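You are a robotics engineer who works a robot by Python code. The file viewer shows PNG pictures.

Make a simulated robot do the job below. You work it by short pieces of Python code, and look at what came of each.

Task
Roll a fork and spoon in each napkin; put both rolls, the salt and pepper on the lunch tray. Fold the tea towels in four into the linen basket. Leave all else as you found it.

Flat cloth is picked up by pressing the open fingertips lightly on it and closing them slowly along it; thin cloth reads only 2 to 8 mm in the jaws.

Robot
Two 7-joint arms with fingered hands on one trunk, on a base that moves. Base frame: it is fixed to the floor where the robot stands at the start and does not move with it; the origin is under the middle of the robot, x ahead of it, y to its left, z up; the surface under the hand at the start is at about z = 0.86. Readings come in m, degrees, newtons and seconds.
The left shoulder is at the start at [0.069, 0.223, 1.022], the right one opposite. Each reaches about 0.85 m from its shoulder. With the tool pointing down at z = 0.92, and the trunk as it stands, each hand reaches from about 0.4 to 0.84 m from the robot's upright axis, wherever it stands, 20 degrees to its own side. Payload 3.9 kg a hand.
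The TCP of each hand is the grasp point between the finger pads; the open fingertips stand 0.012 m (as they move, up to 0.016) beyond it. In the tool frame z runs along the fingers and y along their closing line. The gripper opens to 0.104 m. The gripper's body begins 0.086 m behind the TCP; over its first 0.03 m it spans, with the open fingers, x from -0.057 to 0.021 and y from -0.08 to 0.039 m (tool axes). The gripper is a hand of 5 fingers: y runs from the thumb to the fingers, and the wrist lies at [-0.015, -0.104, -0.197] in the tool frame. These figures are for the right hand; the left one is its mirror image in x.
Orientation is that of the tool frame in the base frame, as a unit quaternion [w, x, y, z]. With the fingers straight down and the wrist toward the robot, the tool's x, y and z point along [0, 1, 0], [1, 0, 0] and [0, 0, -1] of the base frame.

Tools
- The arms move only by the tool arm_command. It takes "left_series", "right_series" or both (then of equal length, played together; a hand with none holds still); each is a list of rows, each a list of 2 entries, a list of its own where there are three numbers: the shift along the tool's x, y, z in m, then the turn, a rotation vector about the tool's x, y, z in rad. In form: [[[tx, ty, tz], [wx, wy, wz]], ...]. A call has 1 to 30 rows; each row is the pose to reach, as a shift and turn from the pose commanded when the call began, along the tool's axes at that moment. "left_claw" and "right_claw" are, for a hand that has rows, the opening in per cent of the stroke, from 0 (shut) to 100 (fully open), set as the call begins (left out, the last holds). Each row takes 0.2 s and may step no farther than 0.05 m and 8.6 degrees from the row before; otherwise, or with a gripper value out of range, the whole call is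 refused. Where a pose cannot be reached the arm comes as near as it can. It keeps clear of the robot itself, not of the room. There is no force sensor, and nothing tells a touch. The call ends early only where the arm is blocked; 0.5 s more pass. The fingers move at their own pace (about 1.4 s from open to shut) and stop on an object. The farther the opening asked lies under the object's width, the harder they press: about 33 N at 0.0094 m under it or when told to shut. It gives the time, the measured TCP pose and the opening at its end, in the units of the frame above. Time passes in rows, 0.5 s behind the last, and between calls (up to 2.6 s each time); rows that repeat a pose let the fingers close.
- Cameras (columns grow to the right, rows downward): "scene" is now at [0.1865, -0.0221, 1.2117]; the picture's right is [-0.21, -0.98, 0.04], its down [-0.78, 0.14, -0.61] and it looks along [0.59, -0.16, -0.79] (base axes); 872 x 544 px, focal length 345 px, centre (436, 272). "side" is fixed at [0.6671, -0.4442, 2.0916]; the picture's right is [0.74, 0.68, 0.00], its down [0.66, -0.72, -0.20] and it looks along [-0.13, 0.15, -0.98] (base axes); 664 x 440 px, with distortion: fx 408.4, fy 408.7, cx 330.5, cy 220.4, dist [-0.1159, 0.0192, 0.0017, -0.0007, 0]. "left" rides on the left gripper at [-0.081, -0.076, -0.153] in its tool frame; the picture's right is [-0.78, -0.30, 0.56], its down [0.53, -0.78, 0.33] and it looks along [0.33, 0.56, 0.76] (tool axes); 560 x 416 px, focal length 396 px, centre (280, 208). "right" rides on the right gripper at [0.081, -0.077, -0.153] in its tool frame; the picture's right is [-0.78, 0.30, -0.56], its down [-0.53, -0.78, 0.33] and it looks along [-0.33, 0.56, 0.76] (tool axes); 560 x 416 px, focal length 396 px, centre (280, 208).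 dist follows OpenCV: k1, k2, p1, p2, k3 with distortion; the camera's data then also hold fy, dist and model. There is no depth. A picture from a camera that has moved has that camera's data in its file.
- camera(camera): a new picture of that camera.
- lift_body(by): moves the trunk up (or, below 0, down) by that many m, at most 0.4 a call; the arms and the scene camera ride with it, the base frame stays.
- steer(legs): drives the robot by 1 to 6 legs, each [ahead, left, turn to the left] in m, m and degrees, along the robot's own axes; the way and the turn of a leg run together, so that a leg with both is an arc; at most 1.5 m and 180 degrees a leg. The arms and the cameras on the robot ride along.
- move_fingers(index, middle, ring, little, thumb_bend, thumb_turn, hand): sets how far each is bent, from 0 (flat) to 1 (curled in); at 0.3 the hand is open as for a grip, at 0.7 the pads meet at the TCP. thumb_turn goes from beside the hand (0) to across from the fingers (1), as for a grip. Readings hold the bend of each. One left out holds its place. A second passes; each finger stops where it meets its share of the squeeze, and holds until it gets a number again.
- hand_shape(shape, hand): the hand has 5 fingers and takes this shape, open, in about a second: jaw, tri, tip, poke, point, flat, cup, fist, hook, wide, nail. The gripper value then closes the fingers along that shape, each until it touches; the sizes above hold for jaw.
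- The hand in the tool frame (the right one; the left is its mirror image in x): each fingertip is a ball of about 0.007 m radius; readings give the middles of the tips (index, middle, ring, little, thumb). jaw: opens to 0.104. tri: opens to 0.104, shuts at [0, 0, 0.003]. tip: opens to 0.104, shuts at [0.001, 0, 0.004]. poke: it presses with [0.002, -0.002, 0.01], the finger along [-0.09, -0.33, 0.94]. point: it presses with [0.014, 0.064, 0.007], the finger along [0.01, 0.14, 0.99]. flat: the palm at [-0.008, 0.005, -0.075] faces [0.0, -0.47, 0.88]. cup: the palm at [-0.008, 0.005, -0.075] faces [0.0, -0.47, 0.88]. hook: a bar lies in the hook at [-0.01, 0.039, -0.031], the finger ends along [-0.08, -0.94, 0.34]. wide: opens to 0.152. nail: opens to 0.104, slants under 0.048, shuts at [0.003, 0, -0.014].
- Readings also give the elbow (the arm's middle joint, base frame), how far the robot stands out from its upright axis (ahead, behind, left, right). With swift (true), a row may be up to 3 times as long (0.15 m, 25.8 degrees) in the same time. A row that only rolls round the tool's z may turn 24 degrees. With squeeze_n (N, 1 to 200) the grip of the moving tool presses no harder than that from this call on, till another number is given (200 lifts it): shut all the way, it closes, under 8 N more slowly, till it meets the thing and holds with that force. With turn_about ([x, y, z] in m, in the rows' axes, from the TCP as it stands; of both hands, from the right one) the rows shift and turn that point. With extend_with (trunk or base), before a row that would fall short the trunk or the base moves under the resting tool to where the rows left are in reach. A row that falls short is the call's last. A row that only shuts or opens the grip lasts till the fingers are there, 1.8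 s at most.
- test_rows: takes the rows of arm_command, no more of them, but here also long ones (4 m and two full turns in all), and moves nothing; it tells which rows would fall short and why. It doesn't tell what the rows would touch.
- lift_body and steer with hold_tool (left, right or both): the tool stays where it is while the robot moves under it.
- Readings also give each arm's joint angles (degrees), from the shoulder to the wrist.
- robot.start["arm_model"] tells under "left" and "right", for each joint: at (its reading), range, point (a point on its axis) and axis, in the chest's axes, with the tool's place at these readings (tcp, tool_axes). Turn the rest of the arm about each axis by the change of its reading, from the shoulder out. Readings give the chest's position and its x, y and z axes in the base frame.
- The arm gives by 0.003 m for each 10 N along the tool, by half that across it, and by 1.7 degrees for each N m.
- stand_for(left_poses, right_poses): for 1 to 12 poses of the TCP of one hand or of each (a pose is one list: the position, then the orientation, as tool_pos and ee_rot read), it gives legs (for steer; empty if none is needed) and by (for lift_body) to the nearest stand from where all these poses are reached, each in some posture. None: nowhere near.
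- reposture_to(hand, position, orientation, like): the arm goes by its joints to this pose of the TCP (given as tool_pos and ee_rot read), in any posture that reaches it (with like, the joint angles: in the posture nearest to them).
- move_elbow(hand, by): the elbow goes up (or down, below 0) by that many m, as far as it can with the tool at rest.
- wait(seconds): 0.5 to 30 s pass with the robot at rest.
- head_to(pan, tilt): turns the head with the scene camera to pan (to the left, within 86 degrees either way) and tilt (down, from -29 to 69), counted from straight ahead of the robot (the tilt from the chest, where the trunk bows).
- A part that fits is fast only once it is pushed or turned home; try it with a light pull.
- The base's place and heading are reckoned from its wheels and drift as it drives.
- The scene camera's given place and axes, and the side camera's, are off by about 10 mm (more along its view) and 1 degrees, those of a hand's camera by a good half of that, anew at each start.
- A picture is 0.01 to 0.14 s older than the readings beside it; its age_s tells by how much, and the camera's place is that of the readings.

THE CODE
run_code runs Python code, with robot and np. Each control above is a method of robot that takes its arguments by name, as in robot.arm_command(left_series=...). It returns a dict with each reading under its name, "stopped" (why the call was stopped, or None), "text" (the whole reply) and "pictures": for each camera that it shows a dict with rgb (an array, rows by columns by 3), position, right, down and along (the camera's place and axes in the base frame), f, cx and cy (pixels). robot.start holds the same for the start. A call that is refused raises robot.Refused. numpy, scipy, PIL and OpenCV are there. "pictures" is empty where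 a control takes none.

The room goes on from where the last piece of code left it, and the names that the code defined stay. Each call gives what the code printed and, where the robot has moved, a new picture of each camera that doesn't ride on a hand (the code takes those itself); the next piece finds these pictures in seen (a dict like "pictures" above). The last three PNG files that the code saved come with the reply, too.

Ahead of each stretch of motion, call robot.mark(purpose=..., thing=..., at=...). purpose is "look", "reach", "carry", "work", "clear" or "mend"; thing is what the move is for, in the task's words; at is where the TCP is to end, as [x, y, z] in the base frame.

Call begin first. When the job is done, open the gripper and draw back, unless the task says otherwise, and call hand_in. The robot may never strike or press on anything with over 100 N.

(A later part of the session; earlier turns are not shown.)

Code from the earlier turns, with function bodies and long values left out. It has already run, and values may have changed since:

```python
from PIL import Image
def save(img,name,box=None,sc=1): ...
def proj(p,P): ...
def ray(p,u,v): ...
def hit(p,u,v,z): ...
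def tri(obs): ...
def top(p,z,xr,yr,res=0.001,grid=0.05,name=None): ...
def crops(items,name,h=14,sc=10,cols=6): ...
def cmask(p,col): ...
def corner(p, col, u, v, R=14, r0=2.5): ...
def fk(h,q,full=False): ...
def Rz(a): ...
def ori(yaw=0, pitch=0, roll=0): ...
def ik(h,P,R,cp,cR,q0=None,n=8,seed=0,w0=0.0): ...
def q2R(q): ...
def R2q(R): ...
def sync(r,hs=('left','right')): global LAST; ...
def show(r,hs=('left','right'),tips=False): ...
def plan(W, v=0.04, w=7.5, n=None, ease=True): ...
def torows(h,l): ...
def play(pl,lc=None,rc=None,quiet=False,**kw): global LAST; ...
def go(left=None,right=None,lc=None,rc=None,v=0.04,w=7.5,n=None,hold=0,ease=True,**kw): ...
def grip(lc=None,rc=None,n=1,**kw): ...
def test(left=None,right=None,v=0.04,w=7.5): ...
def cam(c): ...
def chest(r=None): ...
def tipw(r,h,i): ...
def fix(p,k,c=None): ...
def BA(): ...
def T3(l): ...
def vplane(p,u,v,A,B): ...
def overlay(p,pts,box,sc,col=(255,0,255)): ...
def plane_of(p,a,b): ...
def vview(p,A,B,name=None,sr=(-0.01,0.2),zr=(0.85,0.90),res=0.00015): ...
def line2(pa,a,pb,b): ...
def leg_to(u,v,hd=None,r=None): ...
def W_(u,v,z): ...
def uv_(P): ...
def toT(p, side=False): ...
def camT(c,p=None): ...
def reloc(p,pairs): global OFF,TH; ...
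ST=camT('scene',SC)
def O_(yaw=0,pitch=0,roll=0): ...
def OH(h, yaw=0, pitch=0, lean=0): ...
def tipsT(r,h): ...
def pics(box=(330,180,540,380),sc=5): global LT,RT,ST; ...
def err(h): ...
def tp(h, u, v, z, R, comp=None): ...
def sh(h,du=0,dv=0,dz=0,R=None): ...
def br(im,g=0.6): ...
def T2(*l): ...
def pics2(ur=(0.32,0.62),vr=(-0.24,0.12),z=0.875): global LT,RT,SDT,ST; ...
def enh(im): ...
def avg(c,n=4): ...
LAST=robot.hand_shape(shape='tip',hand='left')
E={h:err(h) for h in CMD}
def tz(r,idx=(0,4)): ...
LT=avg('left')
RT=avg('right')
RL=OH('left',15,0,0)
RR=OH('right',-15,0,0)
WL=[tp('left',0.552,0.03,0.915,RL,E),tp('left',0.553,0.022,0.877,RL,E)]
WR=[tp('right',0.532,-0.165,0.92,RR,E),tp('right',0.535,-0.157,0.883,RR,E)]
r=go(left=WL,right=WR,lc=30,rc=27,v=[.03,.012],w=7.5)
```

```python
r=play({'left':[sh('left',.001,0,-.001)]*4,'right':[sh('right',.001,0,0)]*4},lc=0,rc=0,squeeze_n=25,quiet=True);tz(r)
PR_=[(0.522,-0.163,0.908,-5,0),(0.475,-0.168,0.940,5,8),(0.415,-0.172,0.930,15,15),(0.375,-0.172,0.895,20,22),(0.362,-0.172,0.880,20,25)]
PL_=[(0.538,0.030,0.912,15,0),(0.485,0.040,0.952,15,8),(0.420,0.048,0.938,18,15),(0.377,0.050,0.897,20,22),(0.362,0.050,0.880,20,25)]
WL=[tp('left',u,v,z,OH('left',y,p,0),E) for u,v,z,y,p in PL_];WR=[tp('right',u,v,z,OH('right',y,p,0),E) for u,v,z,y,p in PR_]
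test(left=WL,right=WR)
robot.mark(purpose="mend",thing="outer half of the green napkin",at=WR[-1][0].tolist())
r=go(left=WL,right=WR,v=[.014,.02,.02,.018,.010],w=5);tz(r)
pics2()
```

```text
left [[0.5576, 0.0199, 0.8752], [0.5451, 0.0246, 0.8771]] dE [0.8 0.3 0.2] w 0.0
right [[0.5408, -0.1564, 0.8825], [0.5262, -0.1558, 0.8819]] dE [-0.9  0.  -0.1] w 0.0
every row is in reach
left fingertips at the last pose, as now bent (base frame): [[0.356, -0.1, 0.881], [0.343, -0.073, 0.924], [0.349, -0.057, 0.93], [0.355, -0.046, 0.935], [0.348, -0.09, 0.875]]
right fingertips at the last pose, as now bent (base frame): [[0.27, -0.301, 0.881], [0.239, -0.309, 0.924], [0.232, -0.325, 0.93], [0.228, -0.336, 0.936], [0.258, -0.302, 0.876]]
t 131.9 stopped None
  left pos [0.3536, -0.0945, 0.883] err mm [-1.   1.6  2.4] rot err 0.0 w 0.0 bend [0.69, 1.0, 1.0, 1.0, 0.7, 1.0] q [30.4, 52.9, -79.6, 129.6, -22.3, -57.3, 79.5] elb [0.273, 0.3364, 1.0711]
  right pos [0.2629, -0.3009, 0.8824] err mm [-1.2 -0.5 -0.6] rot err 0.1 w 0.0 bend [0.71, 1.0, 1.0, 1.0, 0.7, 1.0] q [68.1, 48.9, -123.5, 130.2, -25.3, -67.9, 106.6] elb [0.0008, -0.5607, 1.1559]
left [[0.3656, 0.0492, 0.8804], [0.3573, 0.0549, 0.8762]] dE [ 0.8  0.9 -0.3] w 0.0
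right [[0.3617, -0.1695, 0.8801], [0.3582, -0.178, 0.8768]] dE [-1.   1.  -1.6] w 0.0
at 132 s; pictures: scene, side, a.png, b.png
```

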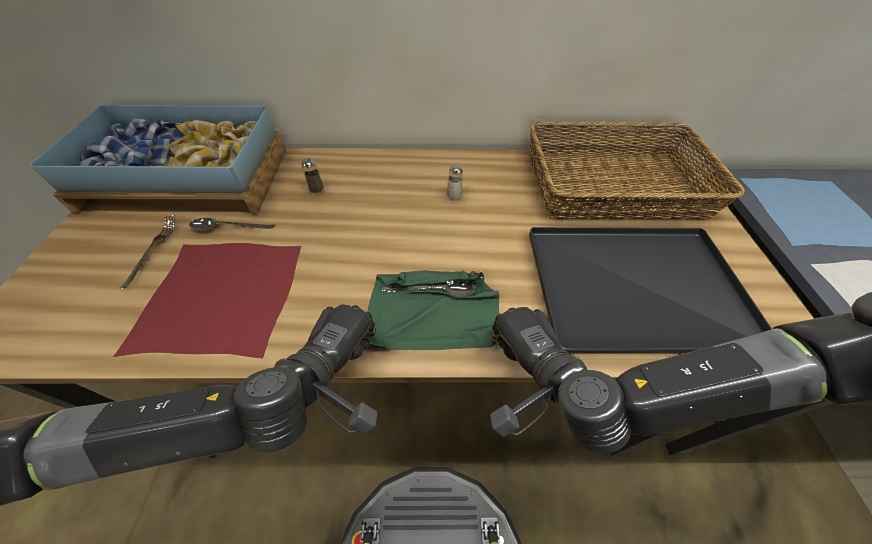

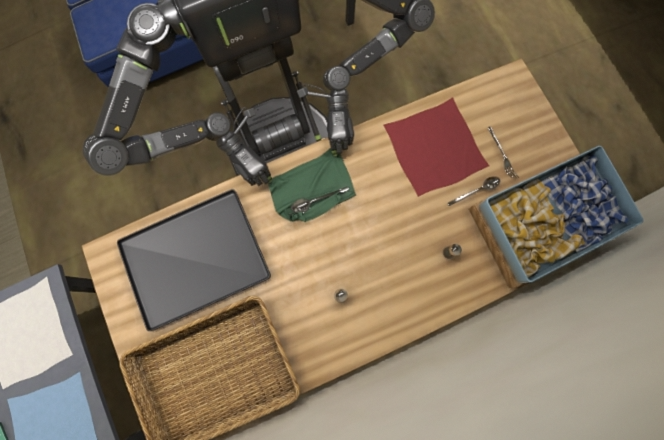

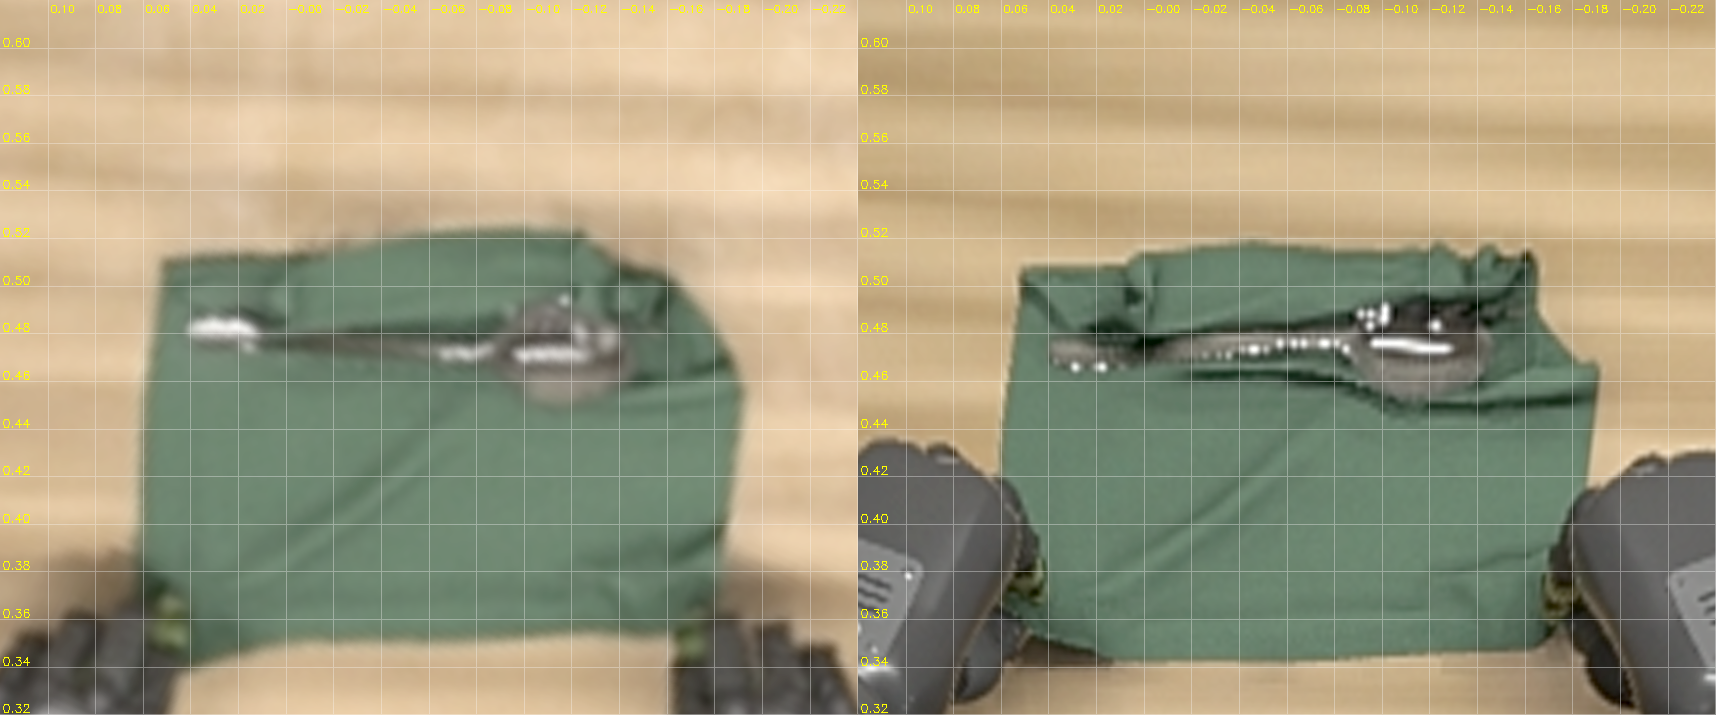

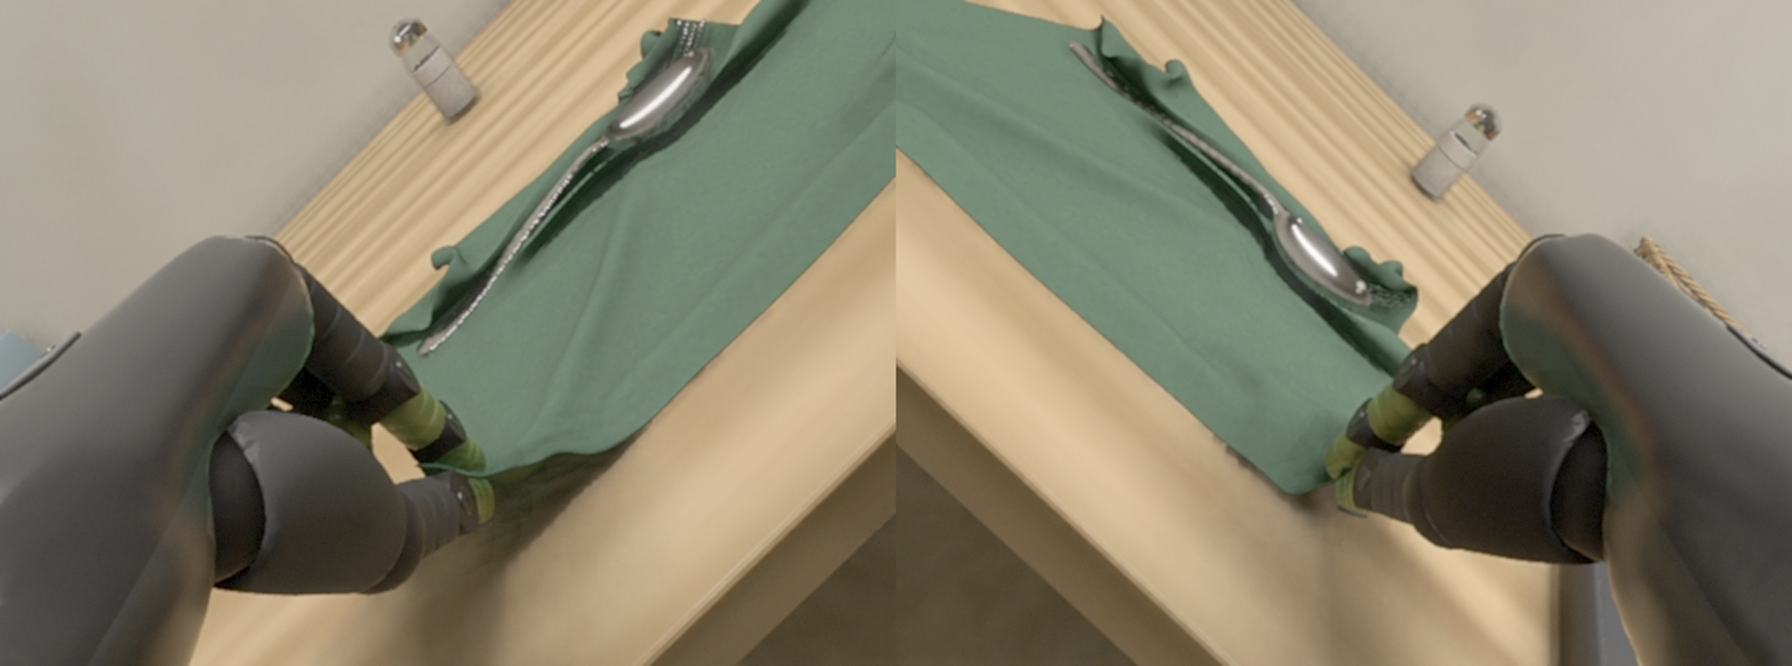

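```python
PR_=[(0.366,-0.172,0.905,20,20),(0.390,-0.172,0.947,20,12),(0.415,-0.172,0.972,20,5),(0.418,-0.172,0.990,20,5)]
PL_=[(0.366,0.052,0.905,20,20),(0.393,0.052,0.947,20,12),(0.422,0.052,0.972,20,5),(0.425,0.052,0.990,20,5)]
WL=[tp('left',u,v,z,OH('left',y,p,0),E) for u,v,z,y,p in PL_];WR=[tp('right',u,v,z,OH('right',y,p,0),E) for u,v,z,y,p in PR_]
robot.mark(purpose="mend",thing="fork and spoon on the green napkin",at=WR[-1][0].tolist())
r=go(left=WL,right=WR,v=[.016,.018,.014,.007],w=5);tz(r)
pics2()
```

```text
t 135.9 stopped None
  left pos [0.413, -0.1186, 0.9929] err mm [-0.8  1.6  1.2] rot err 0.4 w 0.0 bend [0.69, 1.0, 1.0, 1.0, 0.7, 1.0] q [61.1, 47.4, -71.3, 126.2, 38.2, -73.9, 56.5] elb [0.3539, 0.2727, 1.1419]
  right pos [0.3169, -0.32, 0.9929] err mm [-0.3  0.7  0.2] rot err 0.3 w 0.0 bend [0.76, 0.97, 0.99, 1.0, 0.73, 1.0] q [99.5, 46.1, -116.0, 128.5, 38.1, -57.7, 82.5] elb [0.0288, -0.5634, 1.2833]
left [[0.4285, 0.0509, 0.9886], [0.4194, 0.0568, 0.9881]] dE [ 1.   0.9 -1.5] w 0.0
right [[0.4022, -0.1682, 0.995], [0.4252, -0.1732, 0.9951]] dE [-0.1  2.2 -0.8] w 0.0
at 136 s; pictures: scene, side, a.png, b.png
```

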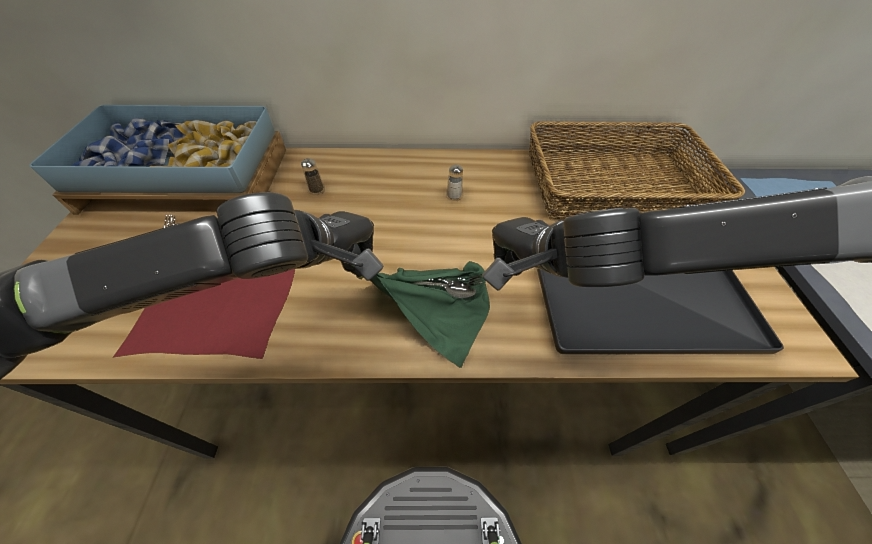

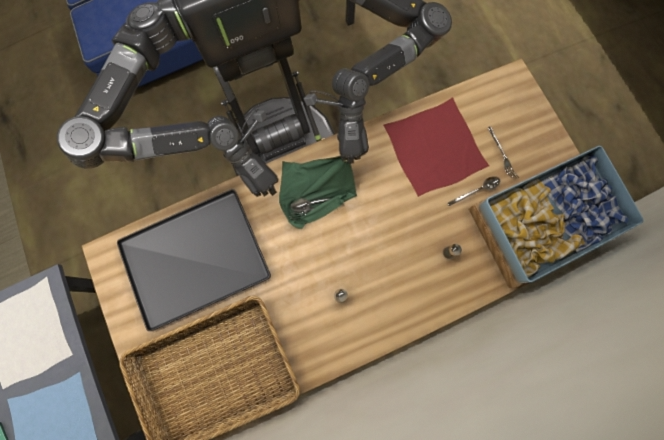

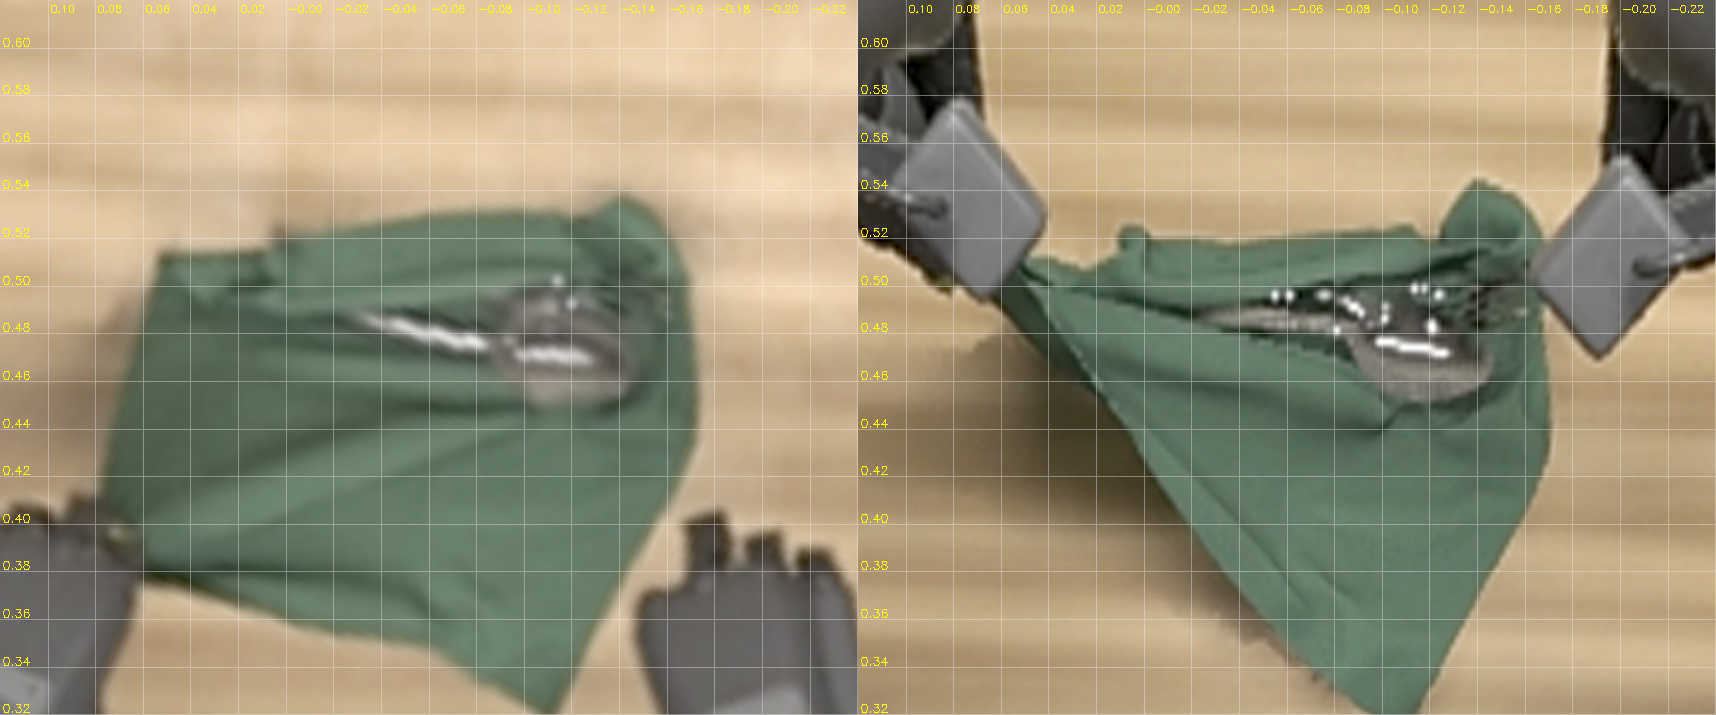

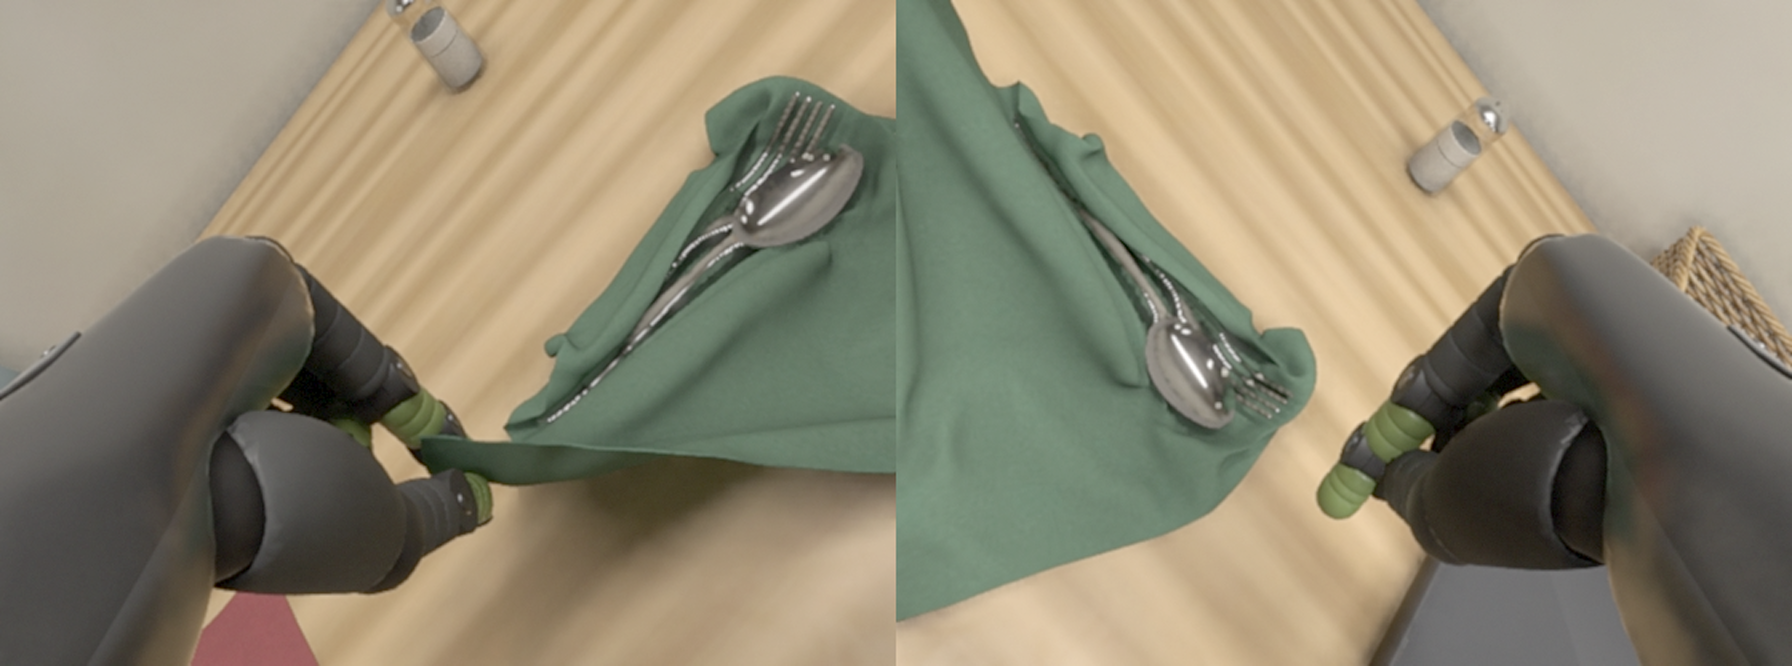

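```python
pics2((0.28,0.66),(-0.28,0.16),0.863)
print(tipsT(LAST,'left'));print(tipsT(LAST,'right'))
print(LAST.keys())
```

```text
[[0.42851343 0.05085361 0.9886136 ]
 [0.41941002 0.05682641 0.98814077]]
[[ 0.4021774  -0.16816218  0.9950276 ]
 [ 0.42521914 -0.17322647  0.99505939]]
dict_keys(['stopped', 'text', 'time', 'left_tool_pos', 'left_ee_rot', 'left_width', 'left_shape', 'left_bend', 'left_fingertips', 'left_joint angles', 'left_elbow', 'right_tool_pos', 'right_ee_rot', 'right_width', 'right_shape', 'right_bend', 'right_fingertips', 'right_joint angles', 'right_elbow', "left joints allow a turn about the tool's z of", "right joints allow a turn about the tool's z of", 'trunk travel left (down, up)', 'robot x, y, heading', 'stands out', 'chest position', 'chest axes', 'head pan, tilt', 'pictures'])
at 140 s; pictures: b.png
```

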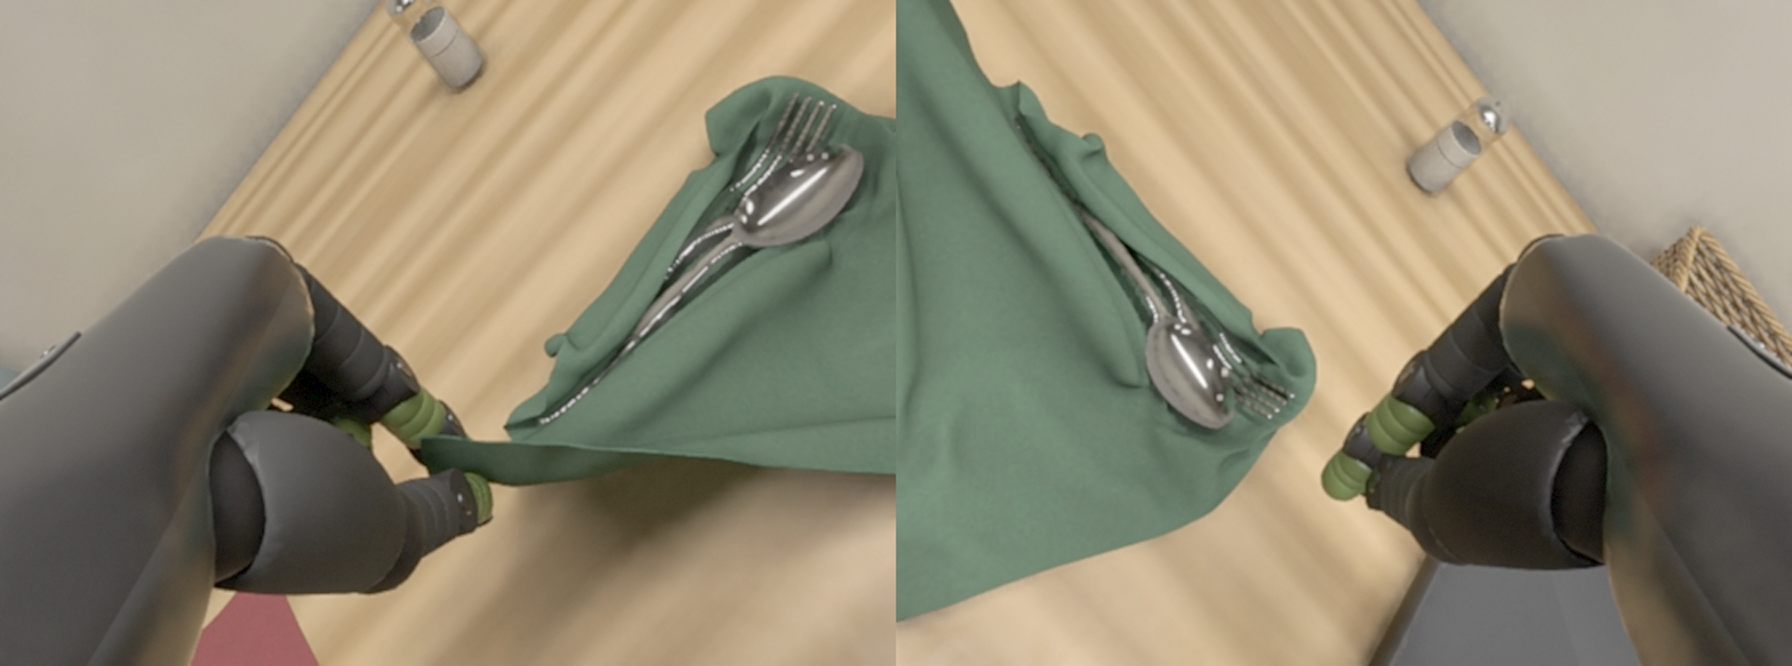

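View a.png

```text
The path a.png is not an absolute path, it should start with `/`. Maybe you meant /a.png?
```

```python
import os
print(os.getcwd())
pics2((0.28,0.62),(-0.24,0.12),0.866)
im=Image.open('a.png'); im.save('c.png')
save(br(ST['rgb'],.7),'d.png',sc=1.8)
```

```text
/workdir/runs/start0
at 143 s; pictures: b.png, c.png, d.png
```

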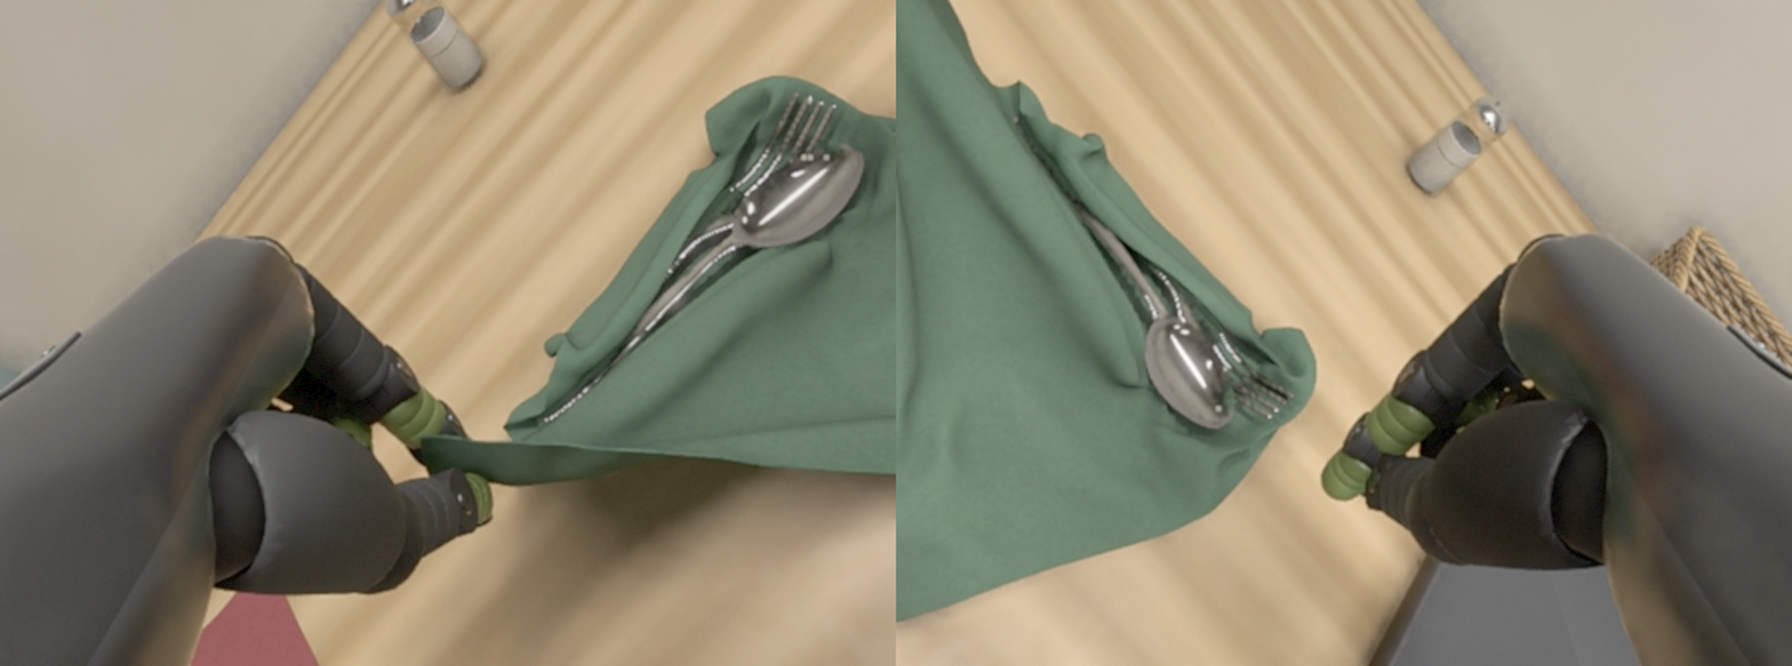

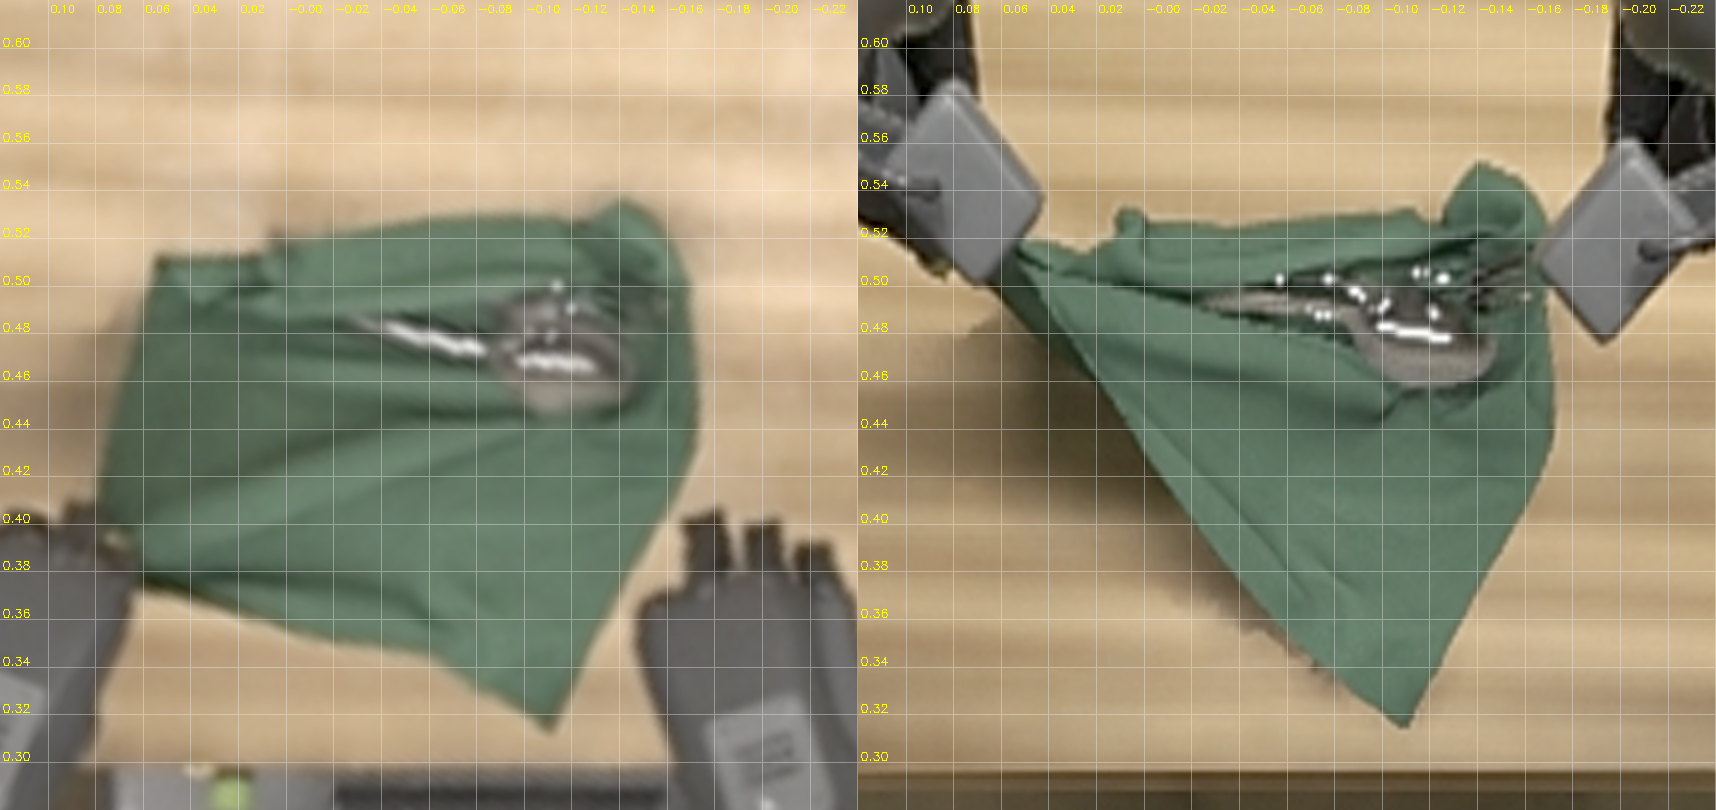

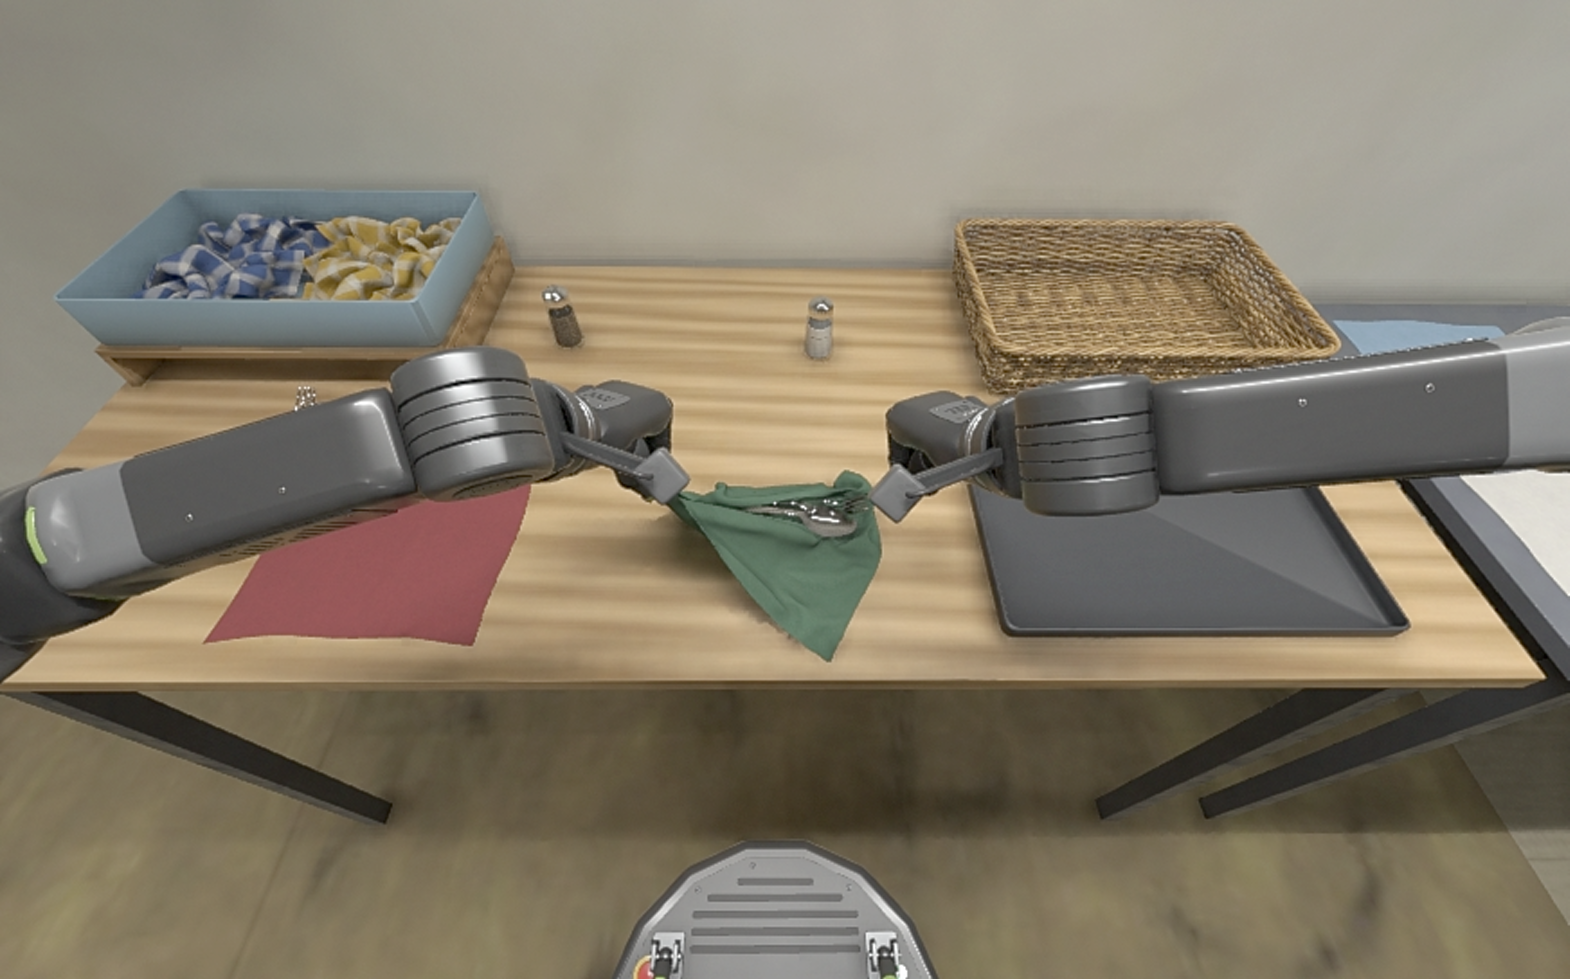

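```python
L=avg('left',4);Rr=avg('right',4)
save(br(L['rgb'],.6),'a.png',box=(300,30,560,290),sc=5)
save(br(Rr['rgb'],.6),'b.png',box=(40,30,300,290),sc=5)
for k in ["left joints allow a turn about the tool's z of","right joints allow a turn about the tool's z of"]: print(LAST[k])
print(E)
```

```text
[220.0, -110.0]
[110.0, -40.0]
{'left': array([-0.00184892,  0.00069211,  0.0027    ]), 'right': array([-0.00015501, -0.00142299,  0.001     ])}
at 146 s; pictures: a.png, b.png
```

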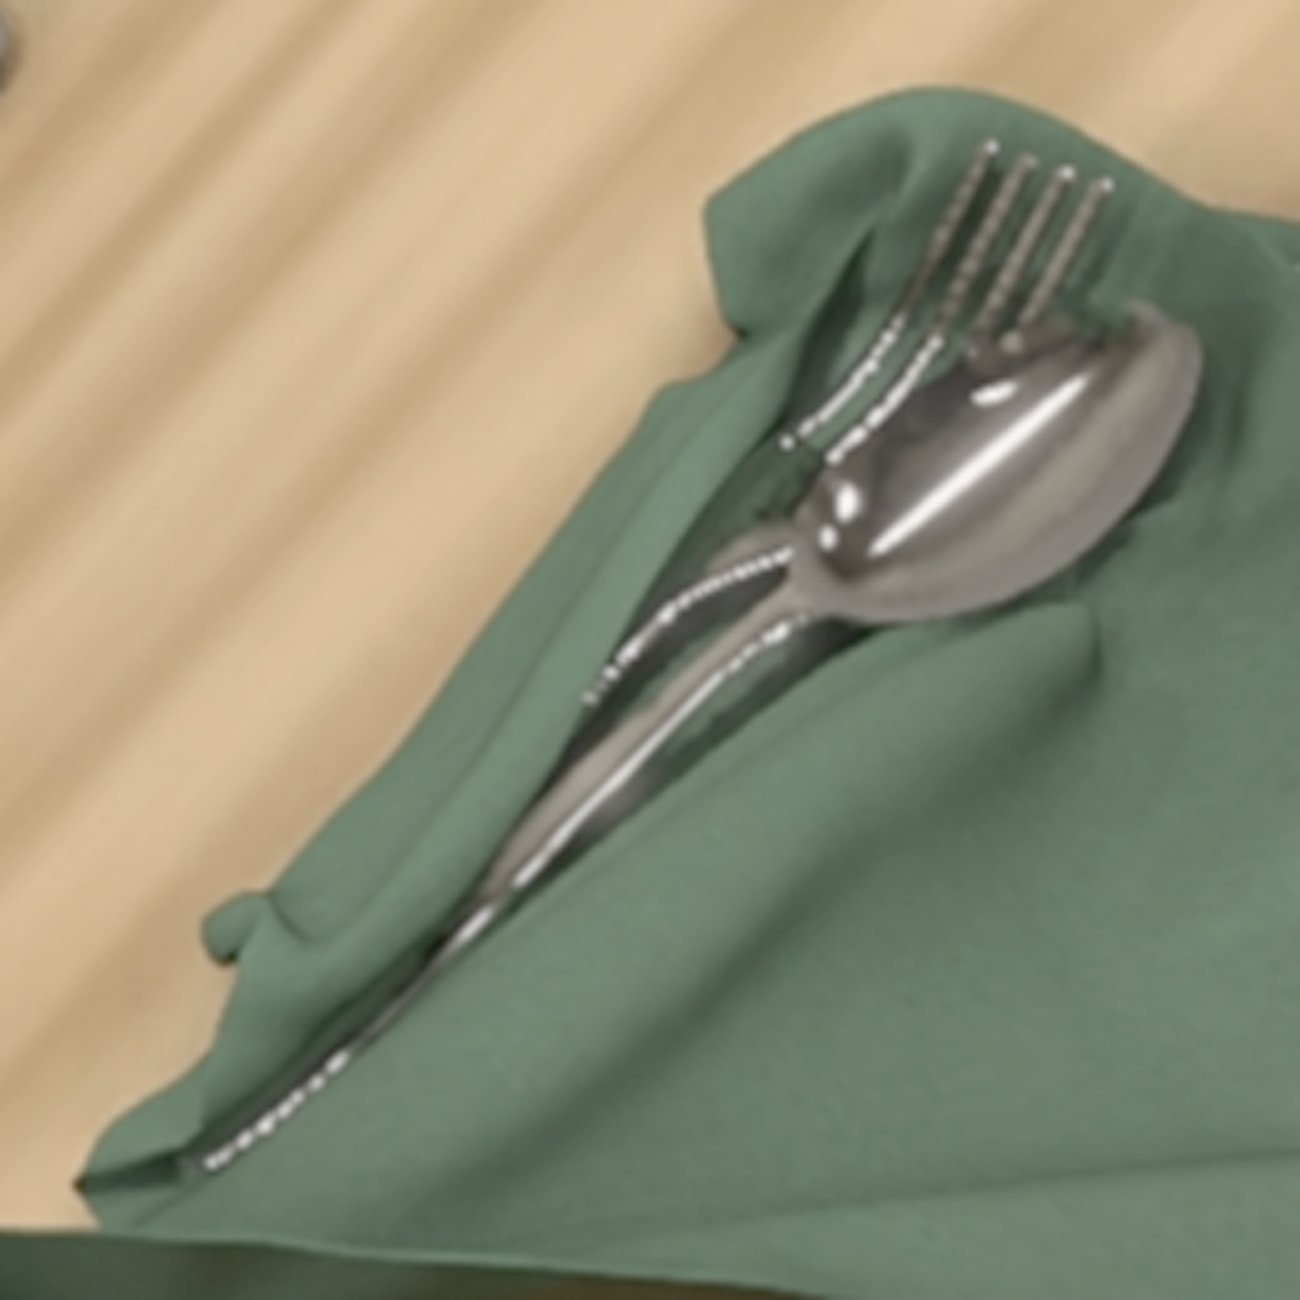

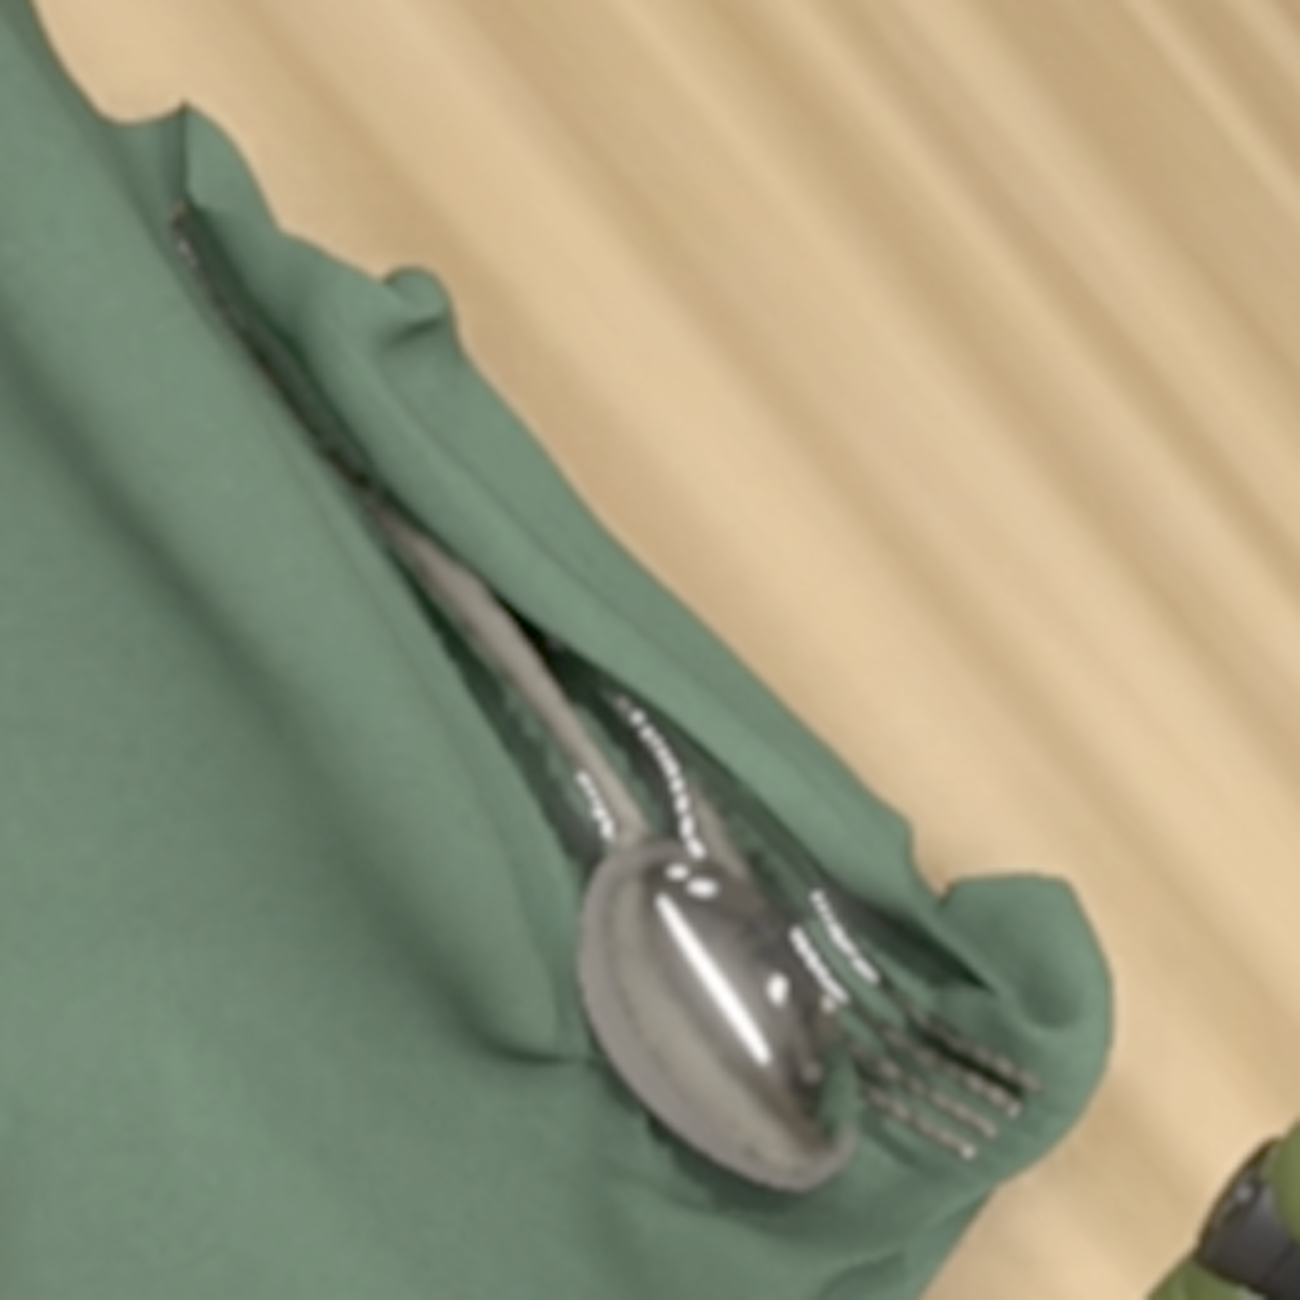

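```python
def LR(a,b,L=L,R=Rr,oa=(300,30),ob=(40,30),s=5):
    return T2((L,a[0]/s+oa[0],a[1]/s+oa[1]),(R,b[0]/s+ob[0],b[1]/s+ob[1]))
print('right corner');LR((705,205),(1068,882))
print('notch');LR((745,338),(945,898))
print('step');LR((660,390),(905,822))
print('nub');LR((225,915),(420,280))
print('left end');LR((78,1185),(185,100))
print('tine1');LR((990,147),(1035,1085))
print('tine4');LR((1105,185),(968,1152))
print('spoon tip');LR((1185,325),(820,1180))
print('handle end');LR((190,1170),(178,205))
```

```text
right corner
[ 0.5393 -0.1375  0.8783] [[0.3, 0.4], [0.4, -0.3]]
notch
[ 0.5256 -0.1253  0.865 ] [[-0.2, -0.2], [-0.2, 0.1]]
step
[ 0.5299 -0.1105  0.8663] [[0.4, 0.5], [0.5, -0.3]]
nub
[0.5139 0.0052 0.883 ] [[0.5, 0.5], [0.7, -0.4]]
left end
[0.5149 0.0563 0.8646] [[-0.4, -0.5], [-0.7, 0.3]]
tine1
[ 0.5001 -0.1576  0.8832] [[0.6, 0.6], [0.6, -0.4]]
tine4
[ 0.4814 -0.1572  0.8827] [[0.3, 0.3], [0.4, -0.2]]
spoon tip
[ 0.4611 -0.1443  0.8769] [[-0.3, -0.3], [-0.3, 0.2]]
handle end
[0.5019 0.0411 0.8618] [[-0.5, -0.5], [-0.7, 0.3]]
at 146 s; pictures: none, as the robot has not moved
```

```python
am=robot.start['arm_model']
for h in am: print(h,[ (j['range']) for j in am[h]['joints']] if 'joints' in am[h] else am[h])
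print(LAST['left_joint angles'],LAST['right_joint angles'])
for yaw in (45,60,75,90):
    print(yaw); test(None,[(W_(0.533,-0.145,0.91),OH('right',yaw,1.2,0))])
```

```text
left {'at': [105.76, 27.34, -46.69, 88.68, 57.64, -112.33, 43.41], 'range': [[-66.0, 170.0], [-23.0, 147.0], [-147.0, 147.0], [2.0, 144.0], [-164.0, 164.0], [-115.0, 115.0], [-172.0, 172.0]], 'point': [[0.038, 0.1545, 0.0002], [0.038, 0.224, 0.0001], [0.1219, 0.2691, 0.024], [0.3206, 0.3616, 0.0946], [0.3525, 0.3096, 0.1724], [0.384, 0.1791, 0.3281], [0.4256, 0.179, 0.292]], 'axis': [[-0.0002, -1.0, 0.0009], [-0.2734, 0.0009, 0.9619], [-0.8545, -0.4594, -0.2425], [0.5019, -0.6099, -0.6132], [-0.1535, 0.635, -0.7571], [-0.4504, -0.727, -0.5183], [-0.7552, 0.0006, 0.6555]], 'slides': [False, False, False, False, False, False, False], 'tcp': [0.5273, 0.1639, 0.157], 'tool_axes': [[0.0, 1.0, -0.0009], [0.978, 0.0002, 0.2087], [0.2087, -0.0009, -0.978]]}
right {'at': [6.07, 119.35, 27.44, 111.95, 103.94, -65.09, 36.18], 'range': [[-66.0, 170.0], [-23.0, 147.0], [-147.0, 147.0], [2.0, 144.0], [-164.0, 164.0], [-115.0, 115.0], [-172.0, 172.0]], 'point': [[0.0379, -0.1526, 0.0005], [0.0379, -0.2221, 0.0005], [0.0327, -0.3077, 0.0485], [0.0373, -0.503, 0.1703], [0.1198, -0.4656, 0.2098], [0.2839, -0.3555, 0.2666], [0.3255, -0.3555, 0.2306]], 'axis': [[-0.0002, -1.0, 0.0009], [-0.9942, 0.0001, -0.1077], [-0.0529, -0.8712, 0.4881], [-0.5414, 0.4357, 0.7191], [0.798, 0.5355, 0.2764], [0.3873, -0.8071, 0.4456], [0.7549, 0.0001, -0.6559]], 'slides': [False, False, False, False, False, False, False], 'tcp': [0.4271, -0.3405, 0.0955], 'tool_axes': [[-0.0001, 1.0, 0.0001], [0.9781, 0.0001, 0.2081], [0.2081, 0.0001, -0.9781]]}
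[61.1, 47.4, -71.3, 126.2, 38.2, -73.9, 56.5] [99.5, 46.1, -116.0, 128.5, 38.1, -57.7, 82.5]
45
every row is in reach
right fingertips at the last pose, as now bent (base frame): [[0.426, -0.344, 0.909], [0.431, -0.355, 0.958], [0.434, -0.371, 0.966], [0.437, -0.382, 0.972], [0.437, -0.352, 0.911]]
60
every row is in reach
right fingertips at the last pose, as now bent (base frame): [[0.426, -0.346, 0.909], [0.434, -0.355, 0.958], [0.441, -0.37, 0.966], [0.447, -0.379, 0.972], [0.439, -0.35, 0.911]]
75
every row is in reach
right fingertips at the last pose, as now bent (base frame): [[0.426, -0.348, 0.909], [0.436, -0.354, 0.958], [0.447, -0.367, 0.966], [0.455, -0.374, 0.972], [0.44, -0.348, 0.911]]
90
every row is in reach
right fingertips at the last pose, as now bent (base frame): [[0.427, -0.349, 0.909], [0.439, -0.353, 0.958], [0.452, -0.362, 0.966], [0.462, -0.368, 0.972], [0.441, -0.346, 0.911]]
at 149 s; pictures: scene, side
```

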